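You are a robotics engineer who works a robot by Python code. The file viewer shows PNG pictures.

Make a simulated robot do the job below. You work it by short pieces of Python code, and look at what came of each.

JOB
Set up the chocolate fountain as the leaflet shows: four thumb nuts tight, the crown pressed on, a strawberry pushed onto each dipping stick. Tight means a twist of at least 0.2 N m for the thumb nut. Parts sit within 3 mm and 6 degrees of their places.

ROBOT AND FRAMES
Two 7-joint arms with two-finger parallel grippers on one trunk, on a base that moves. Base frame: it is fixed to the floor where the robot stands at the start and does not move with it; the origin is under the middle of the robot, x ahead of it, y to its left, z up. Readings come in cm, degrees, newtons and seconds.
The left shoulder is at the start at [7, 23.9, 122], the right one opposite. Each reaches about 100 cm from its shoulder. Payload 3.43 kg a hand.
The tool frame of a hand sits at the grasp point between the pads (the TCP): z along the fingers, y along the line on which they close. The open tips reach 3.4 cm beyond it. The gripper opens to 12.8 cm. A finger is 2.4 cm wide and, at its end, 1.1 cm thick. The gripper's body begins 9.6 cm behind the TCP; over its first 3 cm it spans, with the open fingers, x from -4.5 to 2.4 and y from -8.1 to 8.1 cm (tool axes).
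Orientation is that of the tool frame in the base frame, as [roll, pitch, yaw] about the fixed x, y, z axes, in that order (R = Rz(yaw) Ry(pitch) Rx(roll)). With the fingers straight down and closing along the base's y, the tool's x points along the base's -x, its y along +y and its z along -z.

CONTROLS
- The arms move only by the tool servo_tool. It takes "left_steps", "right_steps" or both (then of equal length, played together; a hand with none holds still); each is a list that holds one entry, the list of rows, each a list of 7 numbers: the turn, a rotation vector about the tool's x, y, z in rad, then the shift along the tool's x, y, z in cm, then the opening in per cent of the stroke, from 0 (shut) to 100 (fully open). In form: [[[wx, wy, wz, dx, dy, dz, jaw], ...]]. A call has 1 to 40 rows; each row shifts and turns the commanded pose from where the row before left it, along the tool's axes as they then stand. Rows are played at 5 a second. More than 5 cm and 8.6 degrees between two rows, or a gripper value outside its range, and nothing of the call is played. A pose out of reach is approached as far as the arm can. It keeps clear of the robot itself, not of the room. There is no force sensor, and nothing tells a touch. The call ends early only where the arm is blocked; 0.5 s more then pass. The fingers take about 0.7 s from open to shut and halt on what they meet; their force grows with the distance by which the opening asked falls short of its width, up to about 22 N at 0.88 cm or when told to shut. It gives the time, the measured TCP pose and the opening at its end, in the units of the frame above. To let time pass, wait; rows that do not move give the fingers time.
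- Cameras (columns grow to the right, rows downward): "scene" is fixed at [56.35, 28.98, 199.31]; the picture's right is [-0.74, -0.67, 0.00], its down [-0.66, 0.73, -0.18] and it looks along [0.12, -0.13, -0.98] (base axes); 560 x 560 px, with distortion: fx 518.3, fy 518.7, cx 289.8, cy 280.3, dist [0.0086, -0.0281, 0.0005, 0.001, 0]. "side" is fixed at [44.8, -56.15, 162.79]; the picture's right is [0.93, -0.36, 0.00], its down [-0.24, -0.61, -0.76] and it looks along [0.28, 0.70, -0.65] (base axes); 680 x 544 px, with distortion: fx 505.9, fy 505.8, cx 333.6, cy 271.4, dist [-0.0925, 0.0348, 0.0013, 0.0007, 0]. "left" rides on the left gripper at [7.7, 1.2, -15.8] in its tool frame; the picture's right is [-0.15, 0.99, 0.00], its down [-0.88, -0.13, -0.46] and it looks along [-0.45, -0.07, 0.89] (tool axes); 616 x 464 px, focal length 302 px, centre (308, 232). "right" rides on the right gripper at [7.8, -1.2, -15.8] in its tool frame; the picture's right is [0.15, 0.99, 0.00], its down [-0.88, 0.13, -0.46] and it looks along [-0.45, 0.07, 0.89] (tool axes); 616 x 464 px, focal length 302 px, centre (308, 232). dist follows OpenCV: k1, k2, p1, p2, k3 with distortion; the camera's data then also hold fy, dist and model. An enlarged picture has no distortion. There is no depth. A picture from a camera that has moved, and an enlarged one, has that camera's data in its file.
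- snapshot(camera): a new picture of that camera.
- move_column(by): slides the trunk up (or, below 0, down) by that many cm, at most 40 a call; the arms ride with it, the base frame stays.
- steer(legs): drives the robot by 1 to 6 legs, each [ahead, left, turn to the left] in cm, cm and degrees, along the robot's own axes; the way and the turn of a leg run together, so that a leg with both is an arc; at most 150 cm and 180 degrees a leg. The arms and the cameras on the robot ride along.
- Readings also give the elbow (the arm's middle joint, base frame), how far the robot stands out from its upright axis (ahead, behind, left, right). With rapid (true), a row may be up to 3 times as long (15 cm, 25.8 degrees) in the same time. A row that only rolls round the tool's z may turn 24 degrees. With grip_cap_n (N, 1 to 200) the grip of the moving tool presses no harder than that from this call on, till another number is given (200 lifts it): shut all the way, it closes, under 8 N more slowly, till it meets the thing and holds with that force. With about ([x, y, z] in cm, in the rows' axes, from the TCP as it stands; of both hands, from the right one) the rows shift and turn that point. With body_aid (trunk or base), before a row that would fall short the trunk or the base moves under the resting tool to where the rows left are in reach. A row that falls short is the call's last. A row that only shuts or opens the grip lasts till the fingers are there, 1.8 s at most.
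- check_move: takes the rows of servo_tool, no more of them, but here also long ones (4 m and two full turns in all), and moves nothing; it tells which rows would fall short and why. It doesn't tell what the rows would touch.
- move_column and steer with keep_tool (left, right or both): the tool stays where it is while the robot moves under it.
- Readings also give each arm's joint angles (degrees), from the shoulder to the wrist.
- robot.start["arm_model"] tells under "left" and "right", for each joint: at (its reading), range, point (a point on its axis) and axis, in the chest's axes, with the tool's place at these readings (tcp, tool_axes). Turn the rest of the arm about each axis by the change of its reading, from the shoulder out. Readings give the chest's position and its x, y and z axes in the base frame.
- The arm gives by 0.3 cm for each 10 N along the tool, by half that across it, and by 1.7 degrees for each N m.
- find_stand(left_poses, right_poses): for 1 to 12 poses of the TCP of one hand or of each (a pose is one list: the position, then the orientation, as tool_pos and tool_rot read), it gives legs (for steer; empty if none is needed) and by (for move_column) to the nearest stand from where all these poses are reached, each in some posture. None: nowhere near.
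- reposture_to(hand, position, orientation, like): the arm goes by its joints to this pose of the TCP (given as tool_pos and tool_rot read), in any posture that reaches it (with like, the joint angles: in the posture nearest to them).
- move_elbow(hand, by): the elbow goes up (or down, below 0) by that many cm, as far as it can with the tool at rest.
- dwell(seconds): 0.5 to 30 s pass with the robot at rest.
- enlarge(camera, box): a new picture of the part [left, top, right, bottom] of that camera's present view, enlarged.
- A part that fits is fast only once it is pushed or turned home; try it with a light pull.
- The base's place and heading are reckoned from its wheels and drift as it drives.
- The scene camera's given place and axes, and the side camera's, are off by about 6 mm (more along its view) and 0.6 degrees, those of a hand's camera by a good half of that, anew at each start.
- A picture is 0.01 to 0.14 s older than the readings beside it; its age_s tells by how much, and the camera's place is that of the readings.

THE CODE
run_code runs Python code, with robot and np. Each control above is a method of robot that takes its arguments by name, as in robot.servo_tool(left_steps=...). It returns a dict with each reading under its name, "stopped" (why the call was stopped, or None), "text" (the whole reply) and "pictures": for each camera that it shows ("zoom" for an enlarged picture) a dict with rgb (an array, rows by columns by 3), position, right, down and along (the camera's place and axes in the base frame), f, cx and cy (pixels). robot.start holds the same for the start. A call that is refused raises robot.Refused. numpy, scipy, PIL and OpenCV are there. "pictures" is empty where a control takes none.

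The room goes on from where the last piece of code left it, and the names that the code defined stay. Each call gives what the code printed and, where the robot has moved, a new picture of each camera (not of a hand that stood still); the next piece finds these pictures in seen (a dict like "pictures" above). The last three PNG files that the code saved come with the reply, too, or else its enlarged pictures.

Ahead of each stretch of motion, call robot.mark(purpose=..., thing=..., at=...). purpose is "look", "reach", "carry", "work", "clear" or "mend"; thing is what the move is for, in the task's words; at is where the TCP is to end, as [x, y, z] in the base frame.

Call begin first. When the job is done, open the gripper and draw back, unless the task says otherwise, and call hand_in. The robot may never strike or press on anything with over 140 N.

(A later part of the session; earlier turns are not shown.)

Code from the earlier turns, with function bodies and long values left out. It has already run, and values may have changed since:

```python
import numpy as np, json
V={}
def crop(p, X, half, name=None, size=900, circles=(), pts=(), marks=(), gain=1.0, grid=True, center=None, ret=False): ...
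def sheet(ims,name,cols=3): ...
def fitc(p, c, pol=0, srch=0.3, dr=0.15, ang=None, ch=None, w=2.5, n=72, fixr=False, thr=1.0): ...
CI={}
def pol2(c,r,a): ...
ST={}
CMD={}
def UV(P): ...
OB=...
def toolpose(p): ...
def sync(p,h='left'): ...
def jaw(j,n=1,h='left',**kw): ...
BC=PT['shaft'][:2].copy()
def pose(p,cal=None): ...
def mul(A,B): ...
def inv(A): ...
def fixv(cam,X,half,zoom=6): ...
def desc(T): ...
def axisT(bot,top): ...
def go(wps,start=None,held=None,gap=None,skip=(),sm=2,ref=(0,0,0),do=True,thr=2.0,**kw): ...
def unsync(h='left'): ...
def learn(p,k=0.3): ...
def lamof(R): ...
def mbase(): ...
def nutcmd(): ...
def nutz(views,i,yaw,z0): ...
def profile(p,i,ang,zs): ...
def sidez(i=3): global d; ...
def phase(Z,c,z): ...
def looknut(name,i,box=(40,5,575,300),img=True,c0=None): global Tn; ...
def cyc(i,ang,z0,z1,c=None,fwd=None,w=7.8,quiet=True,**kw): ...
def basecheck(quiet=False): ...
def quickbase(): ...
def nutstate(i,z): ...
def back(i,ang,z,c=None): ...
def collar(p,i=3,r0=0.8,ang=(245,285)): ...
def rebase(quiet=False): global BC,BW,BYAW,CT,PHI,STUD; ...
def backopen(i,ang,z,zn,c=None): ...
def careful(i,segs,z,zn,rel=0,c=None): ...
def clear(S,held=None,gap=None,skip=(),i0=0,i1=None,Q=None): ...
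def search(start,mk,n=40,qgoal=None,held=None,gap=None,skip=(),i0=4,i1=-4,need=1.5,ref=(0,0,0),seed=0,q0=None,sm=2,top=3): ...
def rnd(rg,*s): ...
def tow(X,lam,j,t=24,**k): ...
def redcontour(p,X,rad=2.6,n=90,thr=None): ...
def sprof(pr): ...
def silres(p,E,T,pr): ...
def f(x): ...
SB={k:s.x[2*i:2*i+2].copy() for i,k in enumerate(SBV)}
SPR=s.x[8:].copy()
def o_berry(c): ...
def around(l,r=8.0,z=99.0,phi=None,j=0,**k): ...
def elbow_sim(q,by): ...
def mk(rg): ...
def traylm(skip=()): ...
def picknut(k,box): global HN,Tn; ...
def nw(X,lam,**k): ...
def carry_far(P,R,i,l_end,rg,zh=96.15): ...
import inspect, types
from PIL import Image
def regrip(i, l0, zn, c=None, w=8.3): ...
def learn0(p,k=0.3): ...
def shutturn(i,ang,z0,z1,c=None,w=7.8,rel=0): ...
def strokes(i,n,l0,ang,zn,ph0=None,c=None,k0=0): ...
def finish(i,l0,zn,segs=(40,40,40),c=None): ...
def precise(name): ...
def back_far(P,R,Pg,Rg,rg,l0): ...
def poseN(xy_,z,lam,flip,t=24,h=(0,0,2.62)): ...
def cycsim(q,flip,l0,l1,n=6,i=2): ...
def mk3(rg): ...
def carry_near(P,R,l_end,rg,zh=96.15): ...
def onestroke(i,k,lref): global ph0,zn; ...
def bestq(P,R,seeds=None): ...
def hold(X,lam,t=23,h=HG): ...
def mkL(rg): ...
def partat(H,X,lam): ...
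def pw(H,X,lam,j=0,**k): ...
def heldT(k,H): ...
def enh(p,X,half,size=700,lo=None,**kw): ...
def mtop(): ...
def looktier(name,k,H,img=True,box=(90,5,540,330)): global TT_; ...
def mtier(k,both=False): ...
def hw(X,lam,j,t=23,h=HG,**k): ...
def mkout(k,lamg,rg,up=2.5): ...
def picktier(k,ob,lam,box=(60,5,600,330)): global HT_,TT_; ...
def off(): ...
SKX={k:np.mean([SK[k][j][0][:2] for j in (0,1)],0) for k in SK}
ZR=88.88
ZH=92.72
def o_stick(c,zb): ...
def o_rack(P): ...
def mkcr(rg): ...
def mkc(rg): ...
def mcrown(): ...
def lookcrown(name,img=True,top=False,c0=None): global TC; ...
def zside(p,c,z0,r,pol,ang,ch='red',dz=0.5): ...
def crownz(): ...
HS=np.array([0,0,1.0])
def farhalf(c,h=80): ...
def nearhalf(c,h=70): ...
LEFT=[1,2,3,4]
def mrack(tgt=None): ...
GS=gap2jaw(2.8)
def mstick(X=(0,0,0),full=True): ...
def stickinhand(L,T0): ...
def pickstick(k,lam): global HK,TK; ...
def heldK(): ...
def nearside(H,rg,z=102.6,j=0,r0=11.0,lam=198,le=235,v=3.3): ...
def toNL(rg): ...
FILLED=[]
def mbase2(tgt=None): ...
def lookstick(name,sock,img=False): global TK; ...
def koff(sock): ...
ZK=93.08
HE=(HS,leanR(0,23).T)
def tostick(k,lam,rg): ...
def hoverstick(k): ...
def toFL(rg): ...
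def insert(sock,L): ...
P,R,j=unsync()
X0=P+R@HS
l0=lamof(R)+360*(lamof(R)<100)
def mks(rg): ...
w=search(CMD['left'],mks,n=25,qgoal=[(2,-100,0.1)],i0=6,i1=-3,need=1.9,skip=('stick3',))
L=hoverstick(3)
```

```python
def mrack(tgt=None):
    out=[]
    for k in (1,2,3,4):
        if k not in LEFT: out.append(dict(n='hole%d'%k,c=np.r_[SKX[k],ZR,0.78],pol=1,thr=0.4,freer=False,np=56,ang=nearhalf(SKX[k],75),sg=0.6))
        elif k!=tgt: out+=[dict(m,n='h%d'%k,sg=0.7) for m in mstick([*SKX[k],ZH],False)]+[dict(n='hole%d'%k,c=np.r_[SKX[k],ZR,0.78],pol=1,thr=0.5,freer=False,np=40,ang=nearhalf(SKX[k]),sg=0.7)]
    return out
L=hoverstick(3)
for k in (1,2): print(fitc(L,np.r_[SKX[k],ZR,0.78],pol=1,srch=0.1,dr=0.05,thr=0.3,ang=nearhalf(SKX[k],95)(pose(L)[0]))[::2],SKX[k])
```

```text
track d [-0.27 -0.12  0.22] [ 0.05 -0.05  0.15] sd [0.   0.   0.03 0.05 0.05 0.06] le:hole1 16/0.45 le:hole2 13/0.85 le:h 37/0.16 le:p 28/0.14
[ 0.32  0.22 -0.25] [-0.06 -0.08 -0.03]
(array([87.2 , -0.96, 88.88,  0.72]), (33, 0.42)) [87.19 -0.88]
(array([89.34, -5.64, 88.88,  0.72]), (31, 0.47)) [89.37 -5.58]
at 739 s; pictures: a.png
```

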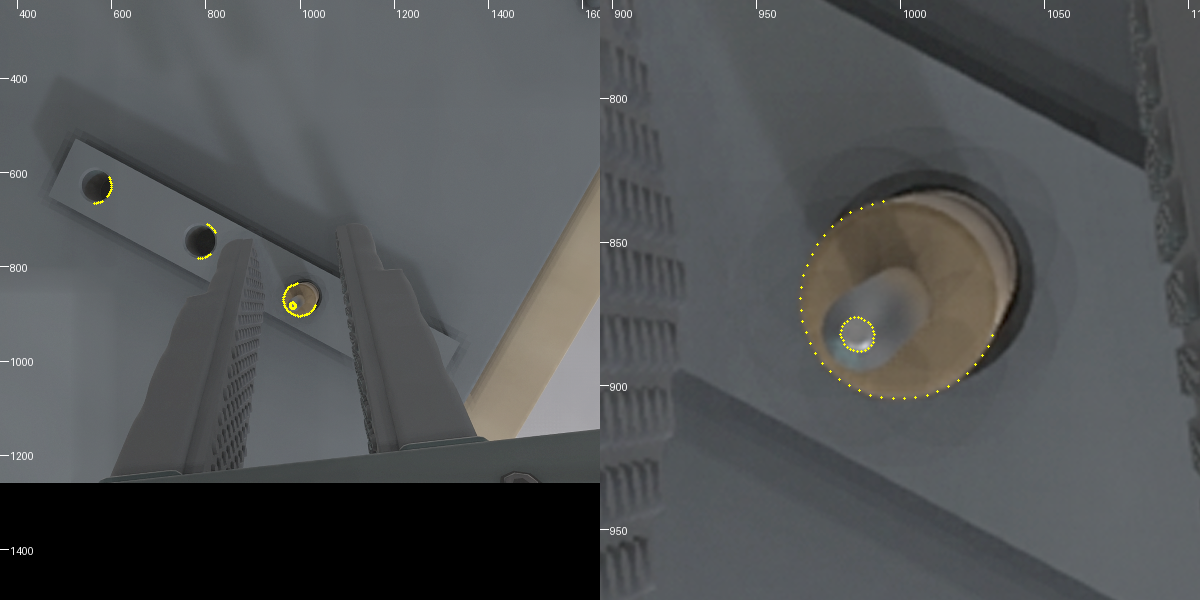

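```python
_mrack=mrack
def mrack(tgt=None): return [dict(m,c=np.r_[m['c'][:3],0.74],sg=1.0) if m['n'].startswith('hole') else m for m in _mrack(tgt)]
L=hoverstick(3);learn(L,0.6);sync(L);pickstick(3,240)
assert abs(ST['left_finger_gap']-1.1)<0.15 and np.linalg.norm(HK[0]-HS)<0.35
P,R,j=unsync();X0=P+R@HK[0];l0=lamof(R)
def toNR(rg):
    a=rnd(rg,3,3,1,12,2,2,10,8);c=CI['sockNR'][:2];le=322+a[7]
    return [pw(HK,X0+[0,0,2.6],l0,v=1.3),pw(HK,X0+[0,0,4.8],l0,v=2.5),pw(HK,X0+[-4,4,6],l0+10),pw(HK,np.array([72,14,98.5])+a[:3],285+a[3],w=8.3),pw(HK,[56+a[4],26.5+a[5]*0.5,98.3],le-6+a[6]*0.5,w=8.3),pw(HK,[*(c+[1.2,-0.9]),98.2],le,v=3),pw(HK,[*c,97.4],le,v=1.6),pw(HK,[*c,96.15],le,v=1.0)]
w=search(CMD['left'],toNR,n=30,held=heldK(),gap=1.2,i0=5,i1=-3,need=1.8,ref=HK[0])
robot.mark(purpose='carry',thing='dipping stick',at=[float(v) for v in partat(HK,[*CI['sockNR'][:2],ZK],322)[0]])
S,q=go(w,held=heldK(),gap=1.2,ref=HK[0],thr=4)
L=lookstick('L82','sockNR',img=True)
```

```text
track d [-0.28 -0.12  0.12] [ 0.06 -0.02  0.14] sd [0.   0.   0.04 0.05 0.06 0.07] le:hole1 19/0.38 le:hole2 9/1.11 le:h 37/0.14 le:p 28/0.14
[ 0.33  0.22 -0.15] [-0.07 -0.11 -0.02]
actual-raw [ 0.33  0.22 -0.15] [-0.07 -0.11 -0.02]
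sync [ 0.33  0.22 -0.15] [-0.07 -0.11 -0.02]
rows 6 ikerr 0.01 margins [ 92  41  45  53 103  23 128] qend [  76   18 -102   89   60  -90  -44] elbow [ 75.  11. 125.] 
  near: [('fing', 'stick3', 0.4, 6), ('fing', 'stick4', 1.12, 3), ('fing', 'rack', 1.16, 6)]
gap 1.07 None
track d [0.03 0.06 0.02] [ 0.06 -0.02 -0.02] sd [0.01 0.01 0.02 0.11 0.11 0.05] le:hole1 15/0.66 le:hole2 15/0.32 le:h4 18/0.15 le:hole4 12/0.59
actual-raw [-0.02 -0.03  0.03] [-0.14  0.12  0.26]
track d [-0.09  0.01 -0.  ] [-0.01  0.13 -0.  ] sd [0.   0.   0.04 0.03 0.04 0.01] le:h 32/0.12 le:p 28/0.13
[ 91.46 -10.31  92.72] tilt [0.13 0.01] yaw -0.00 moved [-0.09  0.01] handle top in tool [0.1  0.   1.14] axis in tool [ 0.39  0.   -0.92]
cost 12.0 rows 23 [  63   97 -102  134   65  -83    6] [ 91  41  45   9  93  12 128] [1 6 1 5 2 3 7] (np.float64(3.1255160961369977), 'bowl', 20)
rows 23 ikerr 0.01 margins [ 91  41  45   9  93  12 128] qend [  63   97 -102  134   65  -83    6] elbow [ 33.  44. 137.] 
  near: [('held', 'rack', -0.92, 2), ('held', 'tray', -0.06, 0), ('fing', 'rack', 1.23, 0), ('fing', 'stick4', 1.7, 1), ('fing', 'bowl', 2.7, 23), ('fing', 'tray', 3.35, 0)]
every row is in reach
t 747.5 cmd [47.81 31.44 97.17] read-cmd [ 0.21 -0.03  0.05] [-0.02  0.15  0.09] cam-cmd [0.08 0.12 0.12] [ 0.09  0.13 -0.02] gap 1.07 
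  q [60.0, 96.7, -99.1, 134.9, 65.2, -83.7, 6.2] elbow [32.76, 43.84, 136.77] chest [27.97, -22.78, 136.25]
track d [-0.01  0.09 -0.03] [0.03 0.04 0.01] sd [0.03 0.02 0.04 0.13 0.1  0.15] le:rim 40/0.16 le:rimI 43/0.12
tool-cmd [-0.   -0.13  0.05] [0.01 0.1  0.03] gap 1.07
    [47.39 31.64 96.21] tilt [ 0.1  -0.01] yaw 81.81 bottom off [-0.02 -0.13] z 90.21
at 747 s; pictures: scene, left, side, a.png
```

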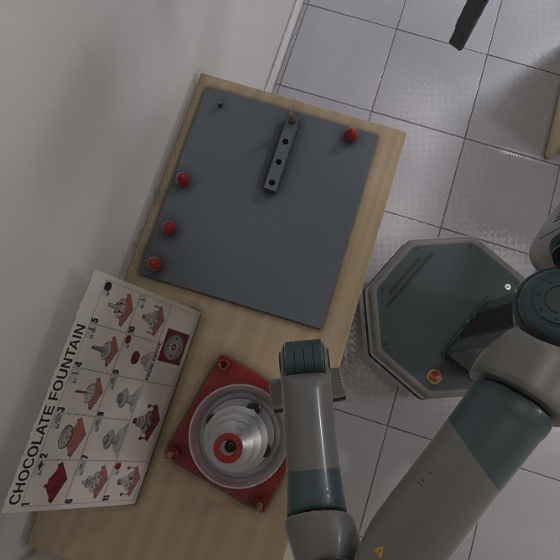

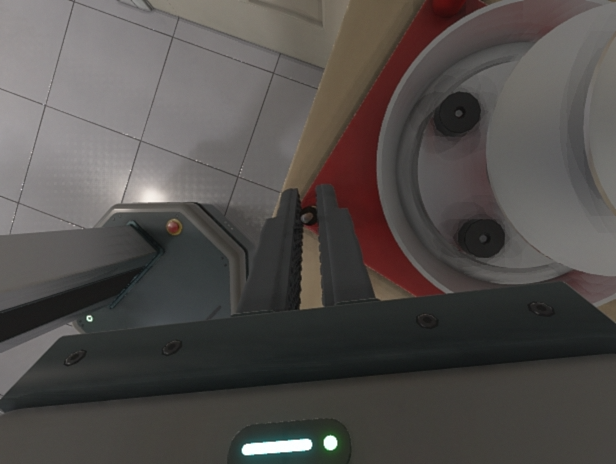

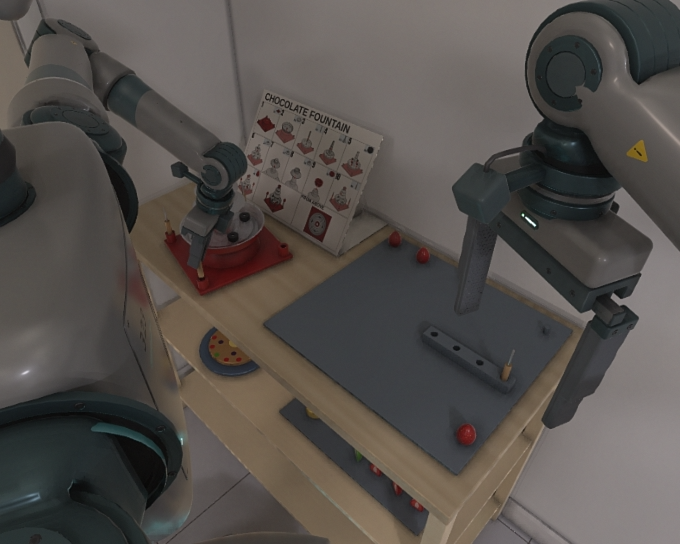

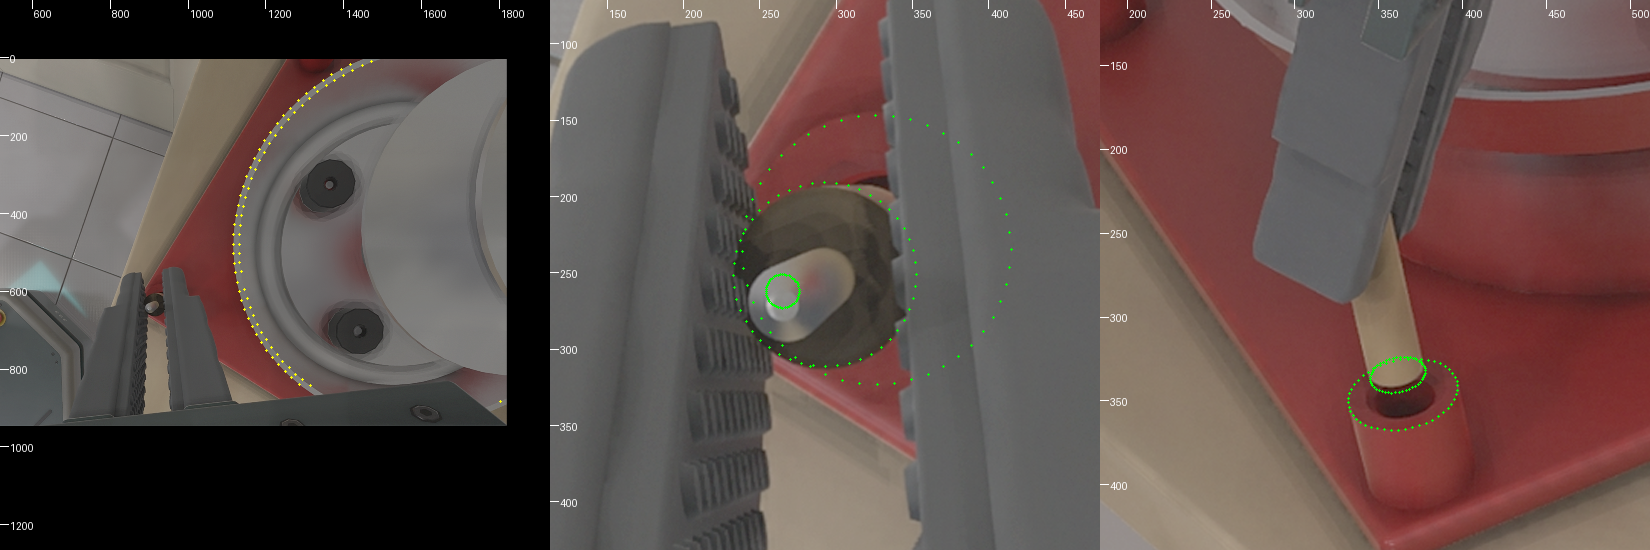

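```python
Z=V['Zk'];T0=TK
ct,E1,s1=fitc(Z,np.r_[T0[0]+4.06*T0[1][:,2]+0.08*np.r_[np.cos(np.radians(322)),np.sin(np.radians(322)),0],0.085],pol=-1,srch=0.03,dr=0.01,thr=0.3,n=36,w=2);print(ct,s1)
lamk=lamof(CMD['left'][1])
ch_,E2,s2=fitc(Z,np.r_[T0[0],0.6],pol=1,ch='red',srch=0.06,dr=0.01,fixr=True,thr=0.3,ang=[(lamk+180-12,lamk+180+45),(lamk-45,lamk+40)]);print(ch_,s2)
Tn_=axisT(ch_[:3],ct[:3]);print(desc(Tn_),'bottom off',(Tn_[0]-6*Tn_[1][:,2])[:2]-CI['sockNR'][:2])
p=fixv('side',[*CI['sockNR'][:2],92],5);b=Tn_[0]-6*Tn_[1][:,2]
sheet([crop(Z,T0[0],1.2,size=700,gain=1.8,pts=[E1,E2]),crop(p,[*CI['sockNR'][:2],90.5],2.5,size=700,gain=1.6,circles=[CI['sockNR'],np.r_[b,0.6],np.r_[b+2*Tn_[1][:,2],0.6]])],'a.png')
```

```text
[ 47.44  31.59 100.27   0.08] (31, 0.2)
[47.4  31.63 96.21  0.6 ] (27, 0.27)
[47.4  31.63 96.21] tilt [ 0.62 -0.56] yaw 0.00 bottom off [-0.06 -0.09]
at 747 s; pictures: a.png
```

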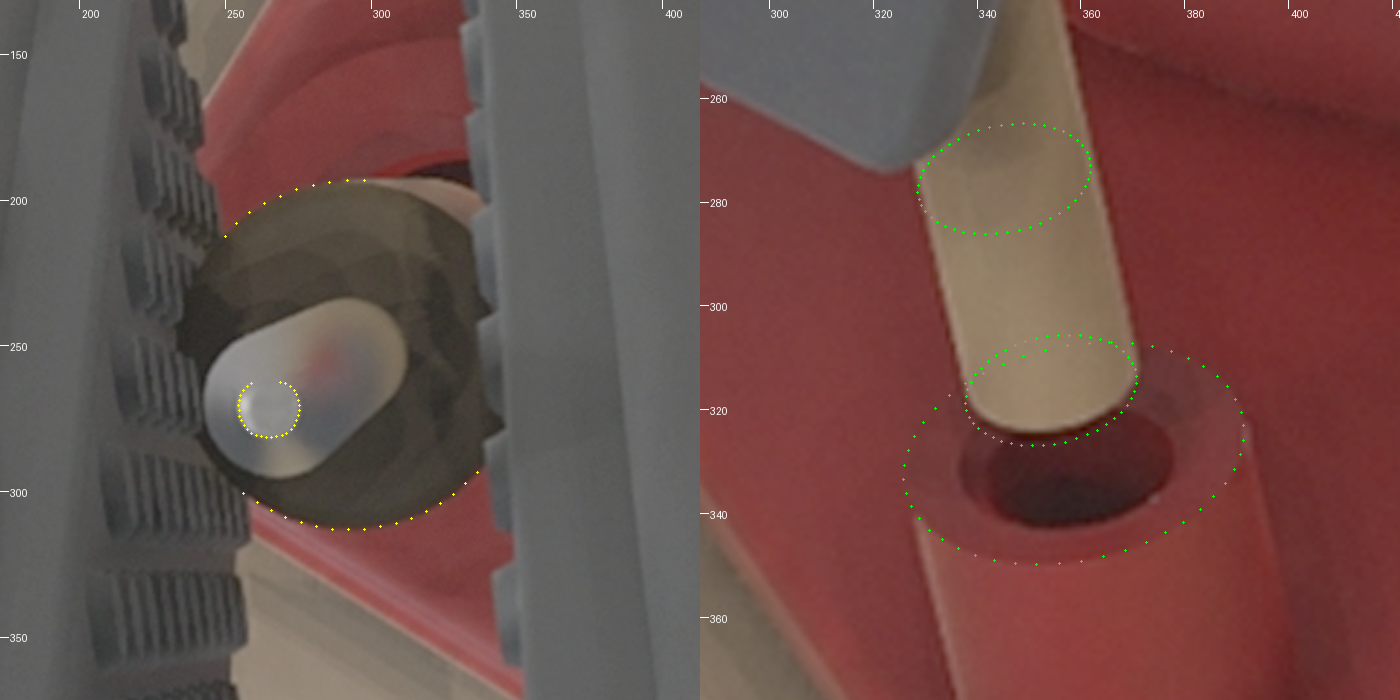

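```python
HK=mul(inv(toolpose(L)),Tn_)
print(insert('sockNR',L))
```

```text
actual-raw [-0.   -0.13  0.05] [0.01 0.1  0.03]
sync [-0.   -0.13  0.05] [0.01 0.1  0.03]
rows 6 ikerr 0.00 margins [110  51  47   9  98  31 166] qend [  59   96 -100  134   64  -81    6] elbow [ 33.  44. 136.] 
  near: []
every row is in reach
track d [-0.   -0.03 -0.08] [ 0.01  0.01 -0.  ] sd [0.03 0.02 0.04 0.14 0.15 0.15] le:rim 37/0.16 le:rimI 38/0.10
tool-cmd [-0.06  0.12  0.13] [ 0.13 -0.25 -0.34] gap 1.07
    [47.33 31.9  95.03] tilt [-0.25 -0.13] yaw -0.51 bottom off [-0.03  0.14] z 89.03
rows 8 ikerr 0.00 margins [111  51  45  10 100  34 164] qend [  57   94 -102  132   62  -79    8] elbow [ 34.  44. 135.] 
  near: []
every row is in reach
track d [ 0.01 -0.01 -0.19] [-0.01  0.   -0.  ] sd [0.03 0.02 0.04 0.14 0.15 0.15] le:rim 31/0.23 le:rimI 33/0.13
tool-cmd [-0.09  0.08  0.44] [ 0.67 -0.15 -0.15] gap 1.07
    [47.32 31.79 93.11] tilt [-0.16 -0.67] yaw -0.31 bottom off [-0.05  0.08] z 87.11
gap 2.75 None
track d [-0.01  0.01 -0.01] [ 0.11  0.01 -0.09] sd [0.01 0.01 0.03 0.09 0.13 0.07] le:rim 30/0.23 le:rimI 32/0.16 le:T 16/0.27
tool-cmd [-0.08  0.01  0.07] [-0.11 -0.03 -0.17] gap 2.75
    [47.33 31.7  92.73] tilt [-0.03  0.11] yaw -0.33 bottom off [-0.06 -0.08] z 86.73
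actual-raw [-0.09 -0.08  0.1 ] [-0.1   0.05 -0.15]
True
at 752 s; pictures: scene, left, side, a.png
```

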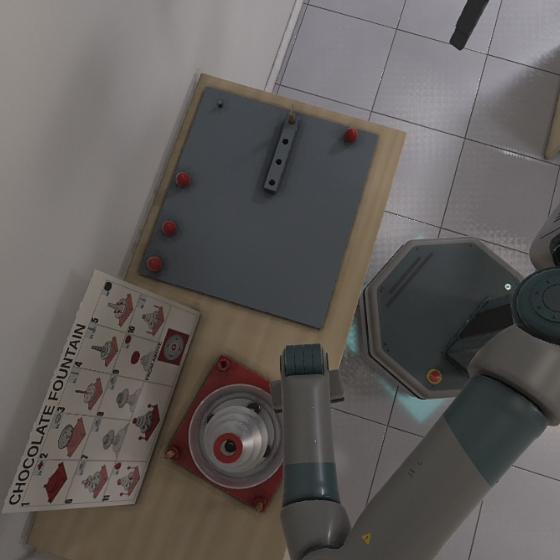

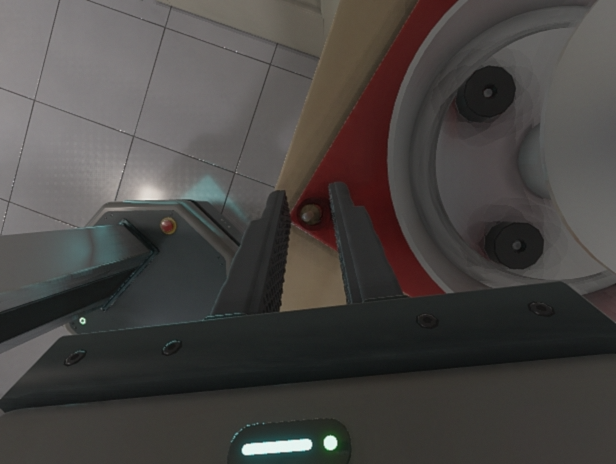

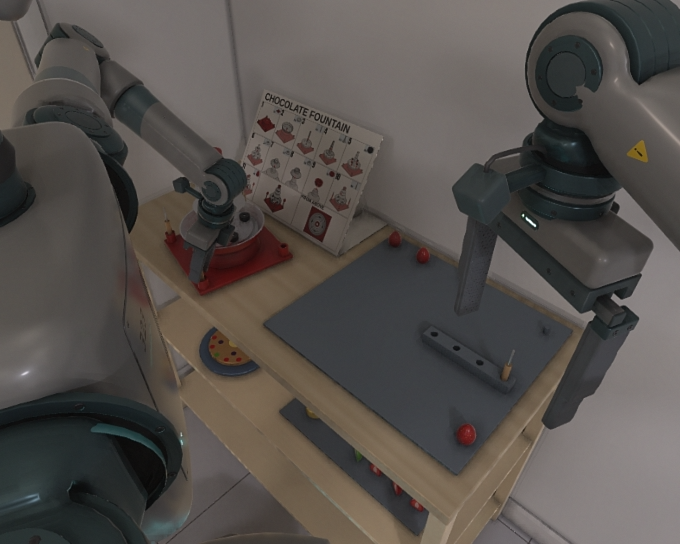

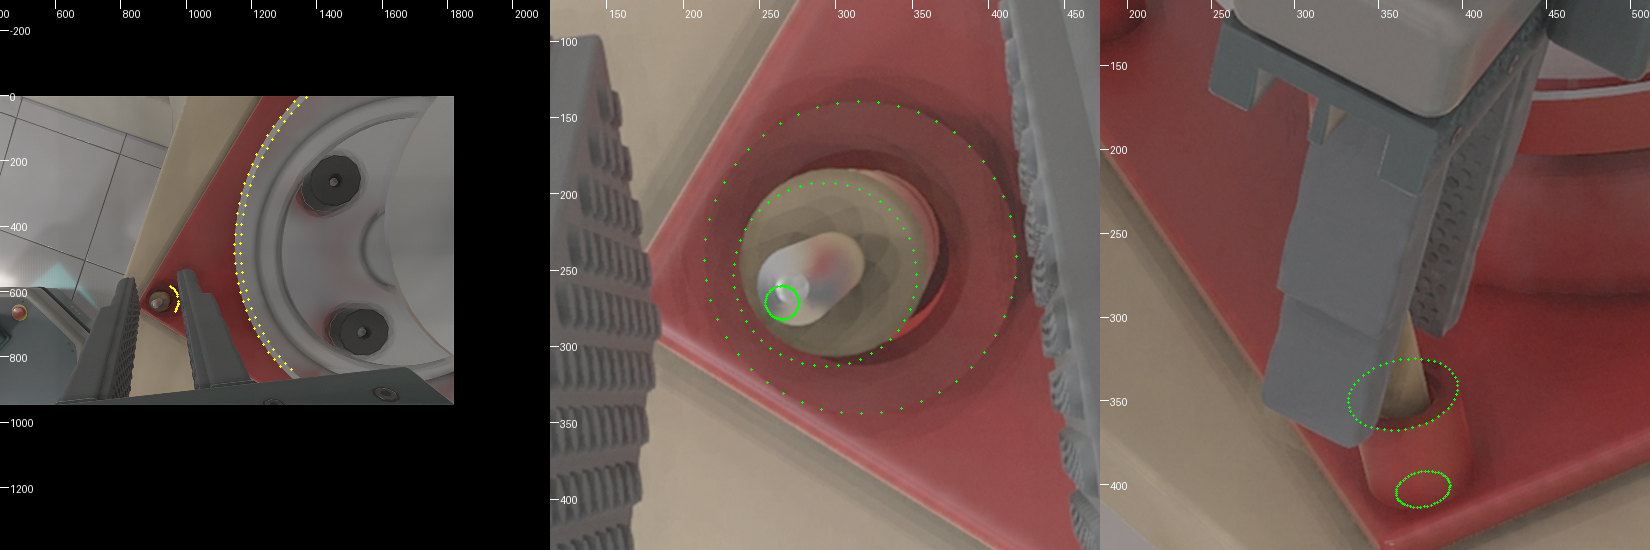

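```python
P,R,j=unsync();X0=P+R@HS;l0=lamof(R);lu=np.array([np.cos(np.radians(l0)),np.sin(np.radians(l0)),0])
def mks(rg):
    a=rnd(rg,3,3,1,12,1.5,10)
    return [pw(HE,X0+[0,0,1.5]+0.5*lu,l0,GS,v=1.3),pw(HE,X0+[0,0,5.0]+4.5*lu,l0,GS,v=2.6),pw(HE,X0+[0,0,7.0]+(10+a[4])*lu,l0-6,GS),pw(HE,np.array([76,6,102])+a[:3],275+a[3],GS,w=8.3)]+tostick(4,232,rg)
w=search(CMD['left'],mks,n=25,qgoal=[(2,-100,0.1)],i0=5,i1=-3,need=1.9,skip=('stick4',))
robot.mark(purpose='reach',thing='dipping stick',at=[float(v) for v in hold([*SKX[4],ZH],232,23,HS)[0]])
S,q=go(w,thr=2.5);L=hoverstick(4)
```

```text
cost 13.3 rows 25 [ 76  13 -98  85  59 -92 -53] [ 89  36  45   9  89   8 119] [2 6 2 4 3 4 7] (np.float64(4.504501113503206), 'bowl', 5)
rows 25 ikerr 0.01 margins [ 89  36  45   9  89   8 119] qend [ 76  13 -98  85  59 -92 -53] elbow [ 76.   8. 126.] 
  near: [('fing', 'kNR', 0.77, 0), ('fing', 'stick4', 0.87, 25), ('fing', 'bowl', 1.37, 0)]
every row is in reach
t 757.6 cmd [ 93.48 -15.33  96.64] read-cmd [-0.14  0.22 -0.2 ] [ 0.21 -0.05  0.04] cam-cmd [ 0.07  0.12 -0.02] [ 0.12 -0.14  0.19] gap 2.75 
  q [78.8, 13.6, -102.0, 86.6, 61.3, -89.6, -50.0] elbow [76.02, 7.64, 127.85] chest [28.18, -23.12, 136.63]
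track d [ 0.01 -0.13  0.08] [-0.01 -0.06  0.07] sd [0.   0.   0.03 0.05 0.06 0.05] le:hole1 21/0.42 le:hole2 18/0.75 le:hole3 14/0.74 le:h 37/0.09 le:p 28/0.08
[-0.11  0.15 -0.15] [ 0.18 -0.04  0.04]
at 758 s; pictures: scene, left, side, a.png
```

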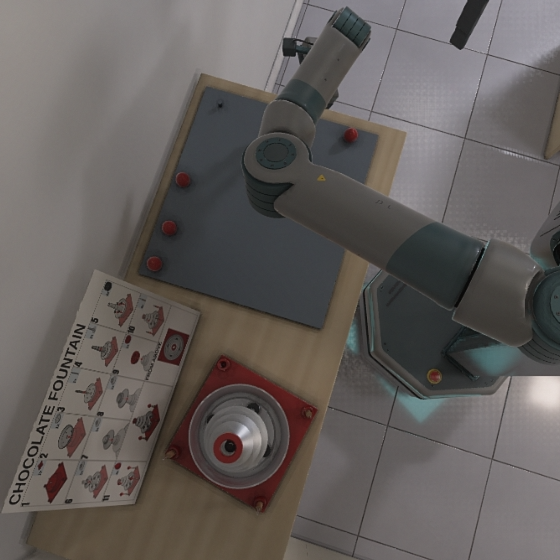

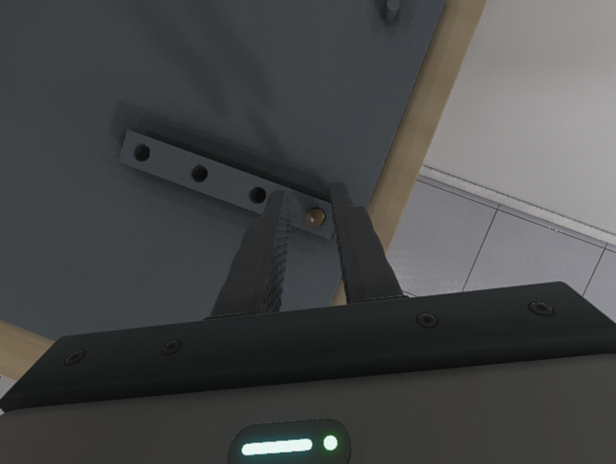

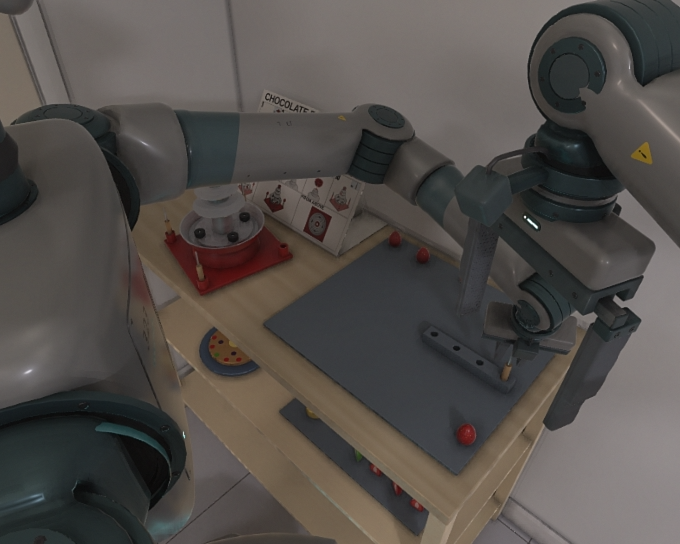

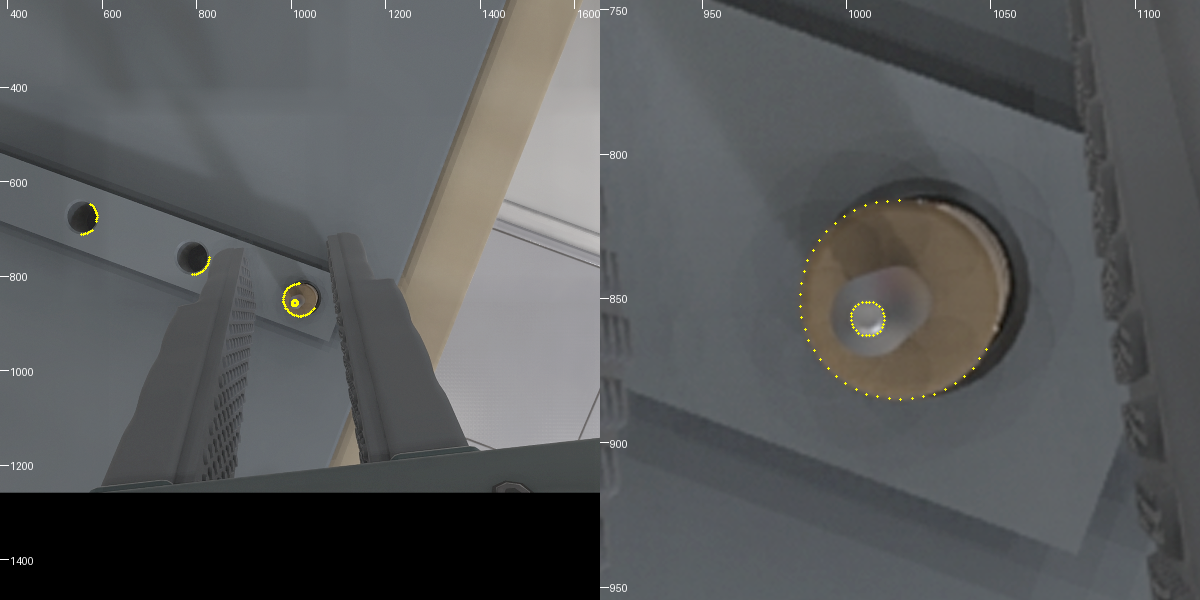

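```python
learn(L,0.6);sync(L);pickstick(4,232)
assert abs(ST['left_finger_gap']-1.1)<0.15 and np.linalg.norm(HK[0]-HS)<0.35
P,R,j=unsync();X0=P+R@HK[0];l0=lamof(R)
def toFR(rg):
    a=rnd(rg,3,3,1,10,10);c=CI['sockFR'][:2];le=295+a[4]
    return [pw(HK,X0+[0,0,2.8],l0,v=1.1),pw(HK,X0+[0,0,5.4],l0,v=2.2),pw(HK,X0+[-2,5,6.8],l0+6),pw(HK,np.array([80,14,99.5])+a[:3],265+a[3]),pw(HK,[*(c+[1.5,-2.3]),98.6],le),pw(HK,[*c,97.6],le,v=1.8),pw(HK,[*c,96.15],le,v=1.0)]
w=search(CMD['left'],toFR,n=20,held=heldK(),gap=1.2,i0=6,i1=-3,need=1.8,ref=HK[0])
robot.mark(purpose='carry',thing='dipping stick',at=[float(v) for v in partat(HK,[*CI['sockFR'][:2],ZK],295)[0]])
S,q=go(w,held=heldK(),gap=1.2,ref=HK[0],thr=4)
L=lookstick('L83','sockFR',img=True)
```

```text
actual-raw [-0.11  0.15 -0.15] [ 0.18 -0.04  0.04]
sync [-0.11  0.15 -0.15] [ 0.18 -0.04  0.04]
rows 6 ikerr 0.01 margins [ 91  36  44  58 103  26 121] qend [  76   13 -103   83   60  -87  -51] elbow [ 76.   7. 126.] 
  near: [('fing', 'stick4', 0.4, 6), ('fing', 'rack', 1.16, 6)]
gap 1.08 None
track d [-0.2   0.04 -0.06] [-0.02  0.01 -0.03] sd [0.02 0.02 0.06 0.12 0.12 0.1 ] le:hole2 21/0.49 le:hole3 16/0.40
actual-raw [0.1  0.01 0.06] [ 0.03 -0.16  0.17]
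track d [ 0.11 -0.09  0.02] [-0.12 -0.25  0.  ] sd [0.   0.   0.04 0.03 0.04 0.01] le:h 30/0.18 le:p 28/0.07
[ 93.83 -15.11  92.74] tilt [-0.25  0.12] yaw 0.00 moved [ 0.11 -0.09] handle top in tool [-0.08 -0.01  1.08] axis in tool [ 0.39 -0.   -0.92]
cost 11.5 rows 22 [  75   80 -102  111   65  -86  -28] [ 89  36  44  27  97  18 121] [1 5 1 5 1 2 4] (np.float64(3.653993717588613), 'bowl', 19)
rows 22 ikerr 0.01 margins [ 89  36  44  27  97  18 121] qend [  75   80 -102  111   65  -86  -28] elbow [ 45.  42. 133.] 
  near: [('held', 'rack', -1.08, 2), ('held', 'tray', -0.06, 0), ('fing', 'rack', 1.25, 0), ('fing', 'bowl', 1.95, 22), ('fing', 'tray', 3.37, 0)]
every row is in reach
t 765.7 cmd [67.67 36.03 97.18] read-cmd [0.19 0.27 0.05] [0.16 0.13 0.08] cam-cmd [0.27 0.31 0.23] [ 0.2   0.18 -0.06] gap 1.08 
  q [73.4, 79.9, -99.9, 111.9, 65.2, -87.2, -27.9] elbow [44.42, 42.78, 133.04] chest [28.09, -22.78, 136.6]
track d [ 0.04 -0.01 -0.01] [ 0.14  0.   -0.05] sd [0.01 0.01 0.02 0.08 0.06 0.04] le:rim 52/0.14 le:rimI 60/0.12 le:NR 31/0.65 le:T 9/0.17
tool-cmd [-0.02  0.09  0.07] [0.03 0.15 0.06] gap 1.08
    [67.5  36.43 96.22] tilt [ 0.15 -0.03] yaw 62.61 bottom off [-0.04  0.1 ] z 90.22
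at 766 s; pictures: scene, left, side, a.png
```

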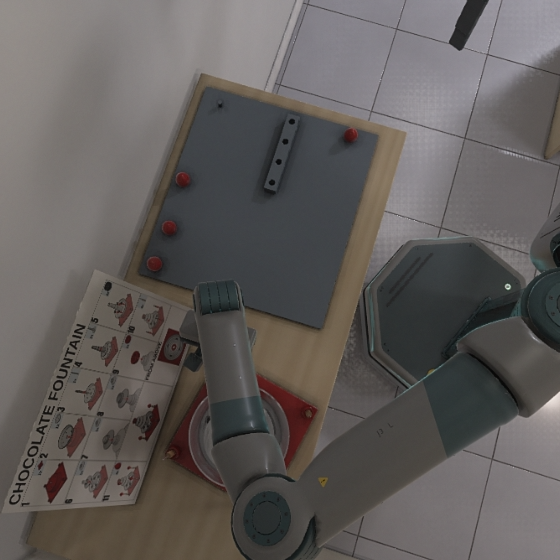

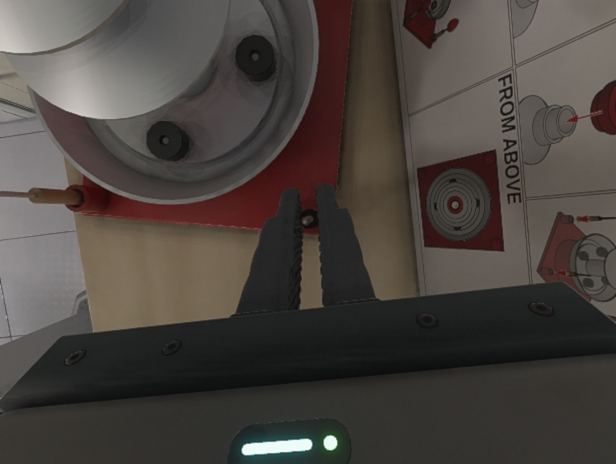

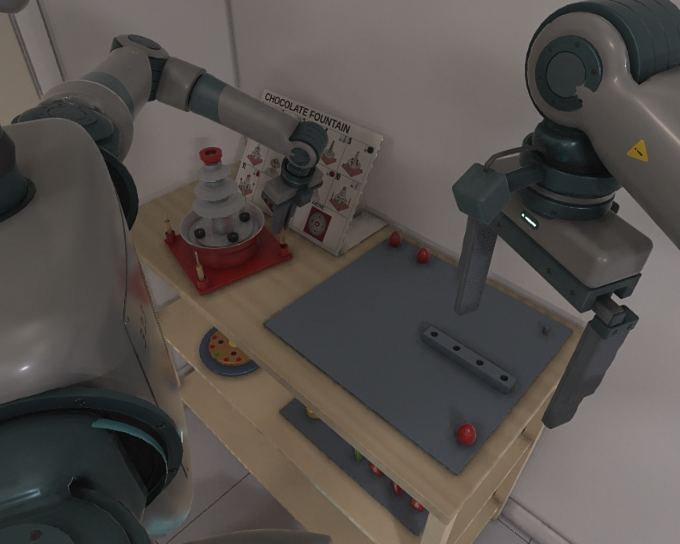

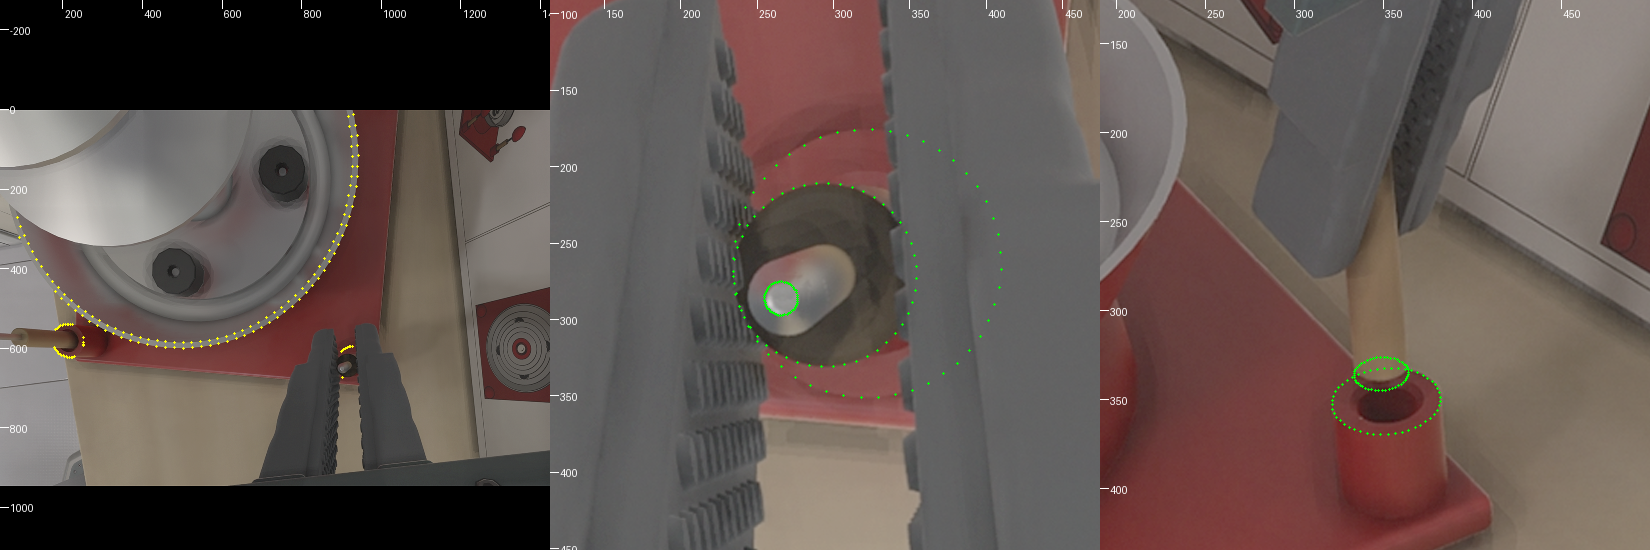

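```python
print(insert('sockFR',L))
```

```text
actual-raw [-0.02  0.09  0.07] [0.03 0.15 0.06]
sync [-0.02  0.09  0.07] [0.03 0.15 0.06]
rows 6 ikerr 0.00 margins [ 97  67  46  32  99  28 144] qend [  72   79 -101  111   65  -86  -27] elbow [ 45.  43. 132.] 
  near: []
every row is in reach
track d [-0.02  0.08 -0.03] [ 0.13 -0.   -0.02] sd [0.01 0.01 0.02 0.08 0.06 0.04] le:rim 50/0.18 le:rimI 58/0.10 le:NR 35/0.56 le:T 8/0.12
tool-cmd [ 0.04 -0.1   0.04] [ 0.1   0.14 -0.28] gap 1.08
    [67.55 36.24 94.95] tilt [ 0.14 -0.1 ] yaw 62.62 bottom off [ 0.02 -0.09] z 88.95
rows 7 ikerr 0.00 margins [ 98  68  46  33  99  29 145] qend [  70   78 -101  109   63  -83  -26] elbow [ 46.  42. 132.] 
  near: []
every row is in reach
track d [-0.01  0.03 -0.12] [ 0.08 -0.05 -0.06] sd [0.01 0.02 0.03 0.1  0.09 0.07] le:rim 44/0.15 le:rimI 49/0.10 le:NR 34/0.44
tool-cmd [ 0.01 -0.04  0.3 ] [ 0.16  0.17 -0.25] gap 1.08
    [67.51 36.36 93.06] tilt [ 0.17 -0.16] yaw 62.65 bottom off [-0.03  0.03] z 87.06
gap 2.75 None
track d [-0.02  0.01 -0.04] [ 0.11 -0.04 -0.03] sd [0.01 0.01 0.02 0.08 0.05 0.04] le:rim 43/0.16 le:rimI 47/0.15 le:NR 37/0.46 le:T 24/0.20
tool-cmd [-0.   -0.02  0.1 ] [-0.24 -0.17 -0.3 ] gap 2.75
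    [67.5  36.37 92.86] tilt [-0.17  0.24] yaw 62.60 bottom off [0.01 0.01] z 86.86
actual-raw [-0.02  0.05  0.15] [-0.22 -0.06 -0.25]
True
at 770 s; pictures: scene, left, side, a.png
```

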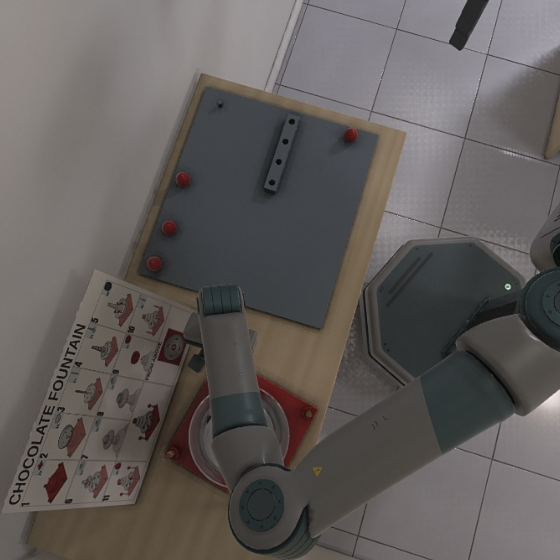

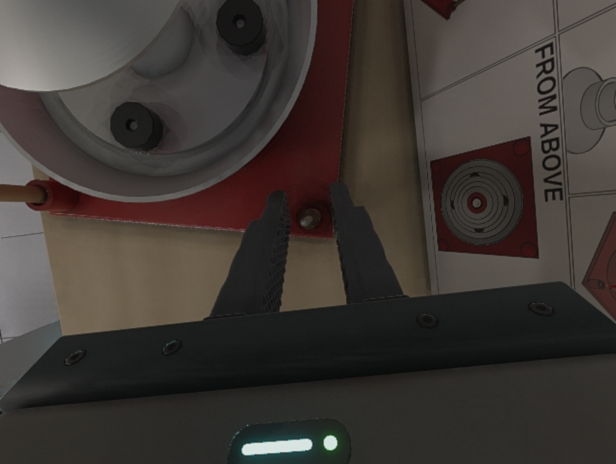

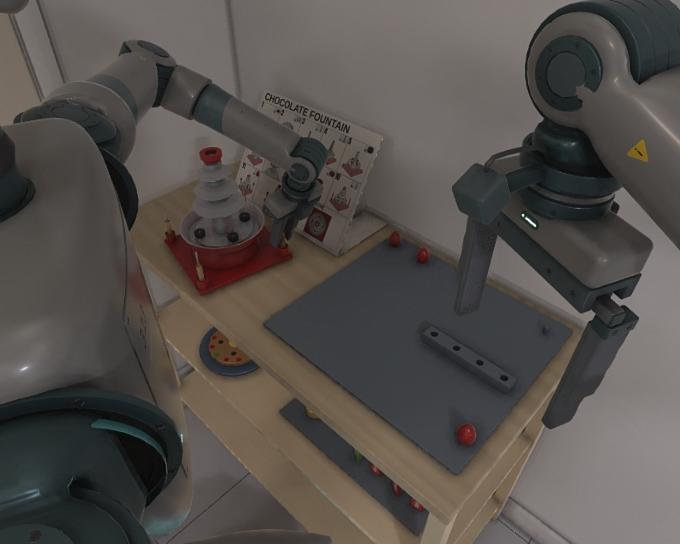

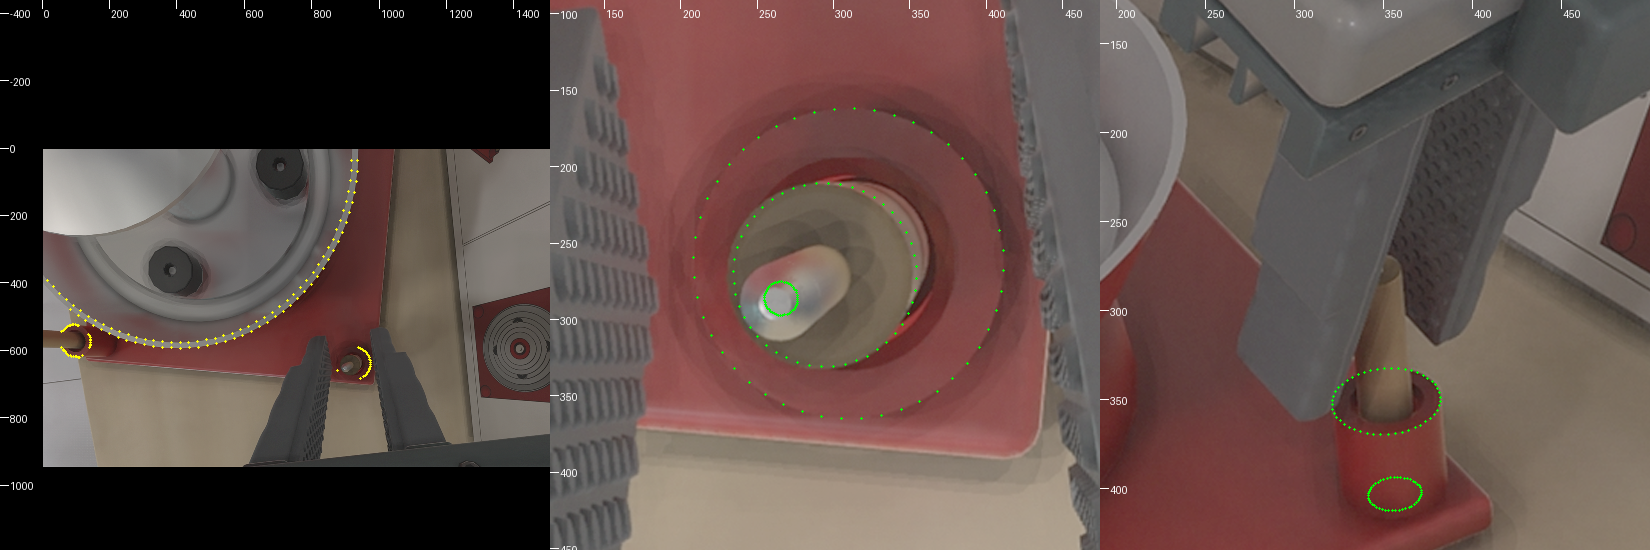

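```python
TIP={};ims=[]
for k,nm in (('sockNL','Lk4'),('sockFL','Lk4sockFL'),('sockNR','Lk4sockNR'),('sockFR','Lk4sockFR')):
    p=dict(V[nm]);p.pop('_E',None);c=CI[k][:2]
    so,E0,s0=fitc(p,CI[k],pol=0,srch=0.08,dr=0.01,fixr=True,thr=0.2,ch=0)
    h,E1,s1=fitc(p,np.r_[c,ZK,0.6],pol=1,ch='red',srch=0.15,dr=0.01,fixr=True,thr=0.4,ang=farhalf(c,120)(pose(p)[0]))
    t,E2,s2=fitc(p,np.r_[h[:2],ZK+3.75,0.2],pol=-1,ch=2,srch=0.12,dr=0.01,fixr=True,thr=0.3,ang=farhalf(c,100)(pose(p)[0]),w=2)
    print(k,'socket',so[:2]-c,s0,'handle',h[:2]-c,s1,'pin',t[:2]-c,s2);TIP[k]=t[:2].copy();ims.append(crop(p,np.r_[c,ZK],1.2,size=400,gain=1.8,pts=[E0,E1,E2]))
sheet(ims,'a.png',cols=4)
p=V['L50'];im=Image.fromarray(np.clip(V['L63']['rgb']*1.6,0,255).astype('uint8'));print(im.size)
im.crop((1000,190,1280,470)).resize((840,840),Image.LANCZOS).save('b.png')
ims=[]
for k in SB:
    p=fixv('side',[*SB[k][:2],88.5],3);ims.append(crop(p,[*SB[k][:2],88.5],2.6,size=400,gain=1.7))
sheet(ims,'c.png',cols=4);print(SB,SPR,sprof(SPR));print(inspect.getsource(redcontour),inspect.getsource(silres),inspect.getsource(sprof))
```

```text
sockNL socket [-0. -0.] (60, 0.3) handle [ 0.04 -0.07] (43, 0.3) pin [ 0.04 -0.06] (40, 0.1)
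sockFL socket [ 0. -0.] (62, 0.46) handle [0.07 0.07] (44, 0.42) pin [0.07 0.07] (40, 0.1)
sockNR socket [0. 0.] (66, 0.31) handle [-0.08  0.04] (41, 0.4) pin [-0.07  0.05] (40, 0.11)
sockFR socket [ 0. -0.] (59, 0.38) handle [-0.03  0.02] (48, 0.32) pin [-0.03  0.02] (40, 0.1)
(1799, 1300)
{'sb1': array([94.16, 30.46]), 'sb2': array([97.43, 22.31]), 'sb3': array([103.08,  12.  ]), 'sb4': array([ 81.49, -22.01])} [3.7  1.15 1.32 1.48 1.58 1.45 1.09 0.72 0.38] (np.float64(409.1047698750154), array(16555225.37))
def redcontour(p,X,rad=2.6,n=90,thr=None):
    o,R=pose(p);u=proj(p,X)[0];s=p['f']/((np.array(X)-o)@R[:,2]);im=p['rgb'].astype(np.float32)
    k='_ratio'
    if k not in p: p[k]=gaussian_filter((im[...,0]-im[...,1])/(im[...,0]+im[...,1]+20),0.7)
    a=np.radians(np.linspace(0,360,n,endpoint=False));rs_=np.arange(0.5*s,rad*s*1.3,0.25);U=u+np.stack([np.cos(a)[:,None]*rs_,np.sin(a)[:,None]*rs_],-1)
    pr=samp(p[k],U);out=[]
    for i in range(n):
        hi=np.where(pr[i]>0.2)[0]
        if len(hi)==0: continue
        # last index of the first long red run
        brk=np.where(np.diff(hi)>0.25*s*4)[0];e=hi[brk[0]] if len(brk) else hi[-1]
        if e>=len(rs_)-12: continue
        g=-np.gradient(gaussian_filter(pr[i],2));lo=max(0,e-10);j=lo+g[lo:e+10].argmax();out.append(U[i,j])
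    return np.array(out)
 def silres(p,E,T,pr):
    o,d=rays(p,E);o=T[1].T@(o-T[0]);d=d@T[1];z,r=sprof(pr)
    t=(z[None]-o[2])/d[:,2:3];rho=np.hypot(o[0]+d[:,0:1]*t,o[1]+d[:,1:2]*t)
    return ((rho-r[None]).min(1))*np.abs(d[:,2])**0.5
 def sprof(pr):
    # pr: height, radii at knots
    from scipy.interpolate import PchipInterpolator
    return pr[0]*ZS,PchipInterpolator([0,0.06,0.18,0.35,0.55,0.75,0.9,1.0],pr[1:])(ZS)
at 770 s; pictures: a.png, b.png, c.png
```

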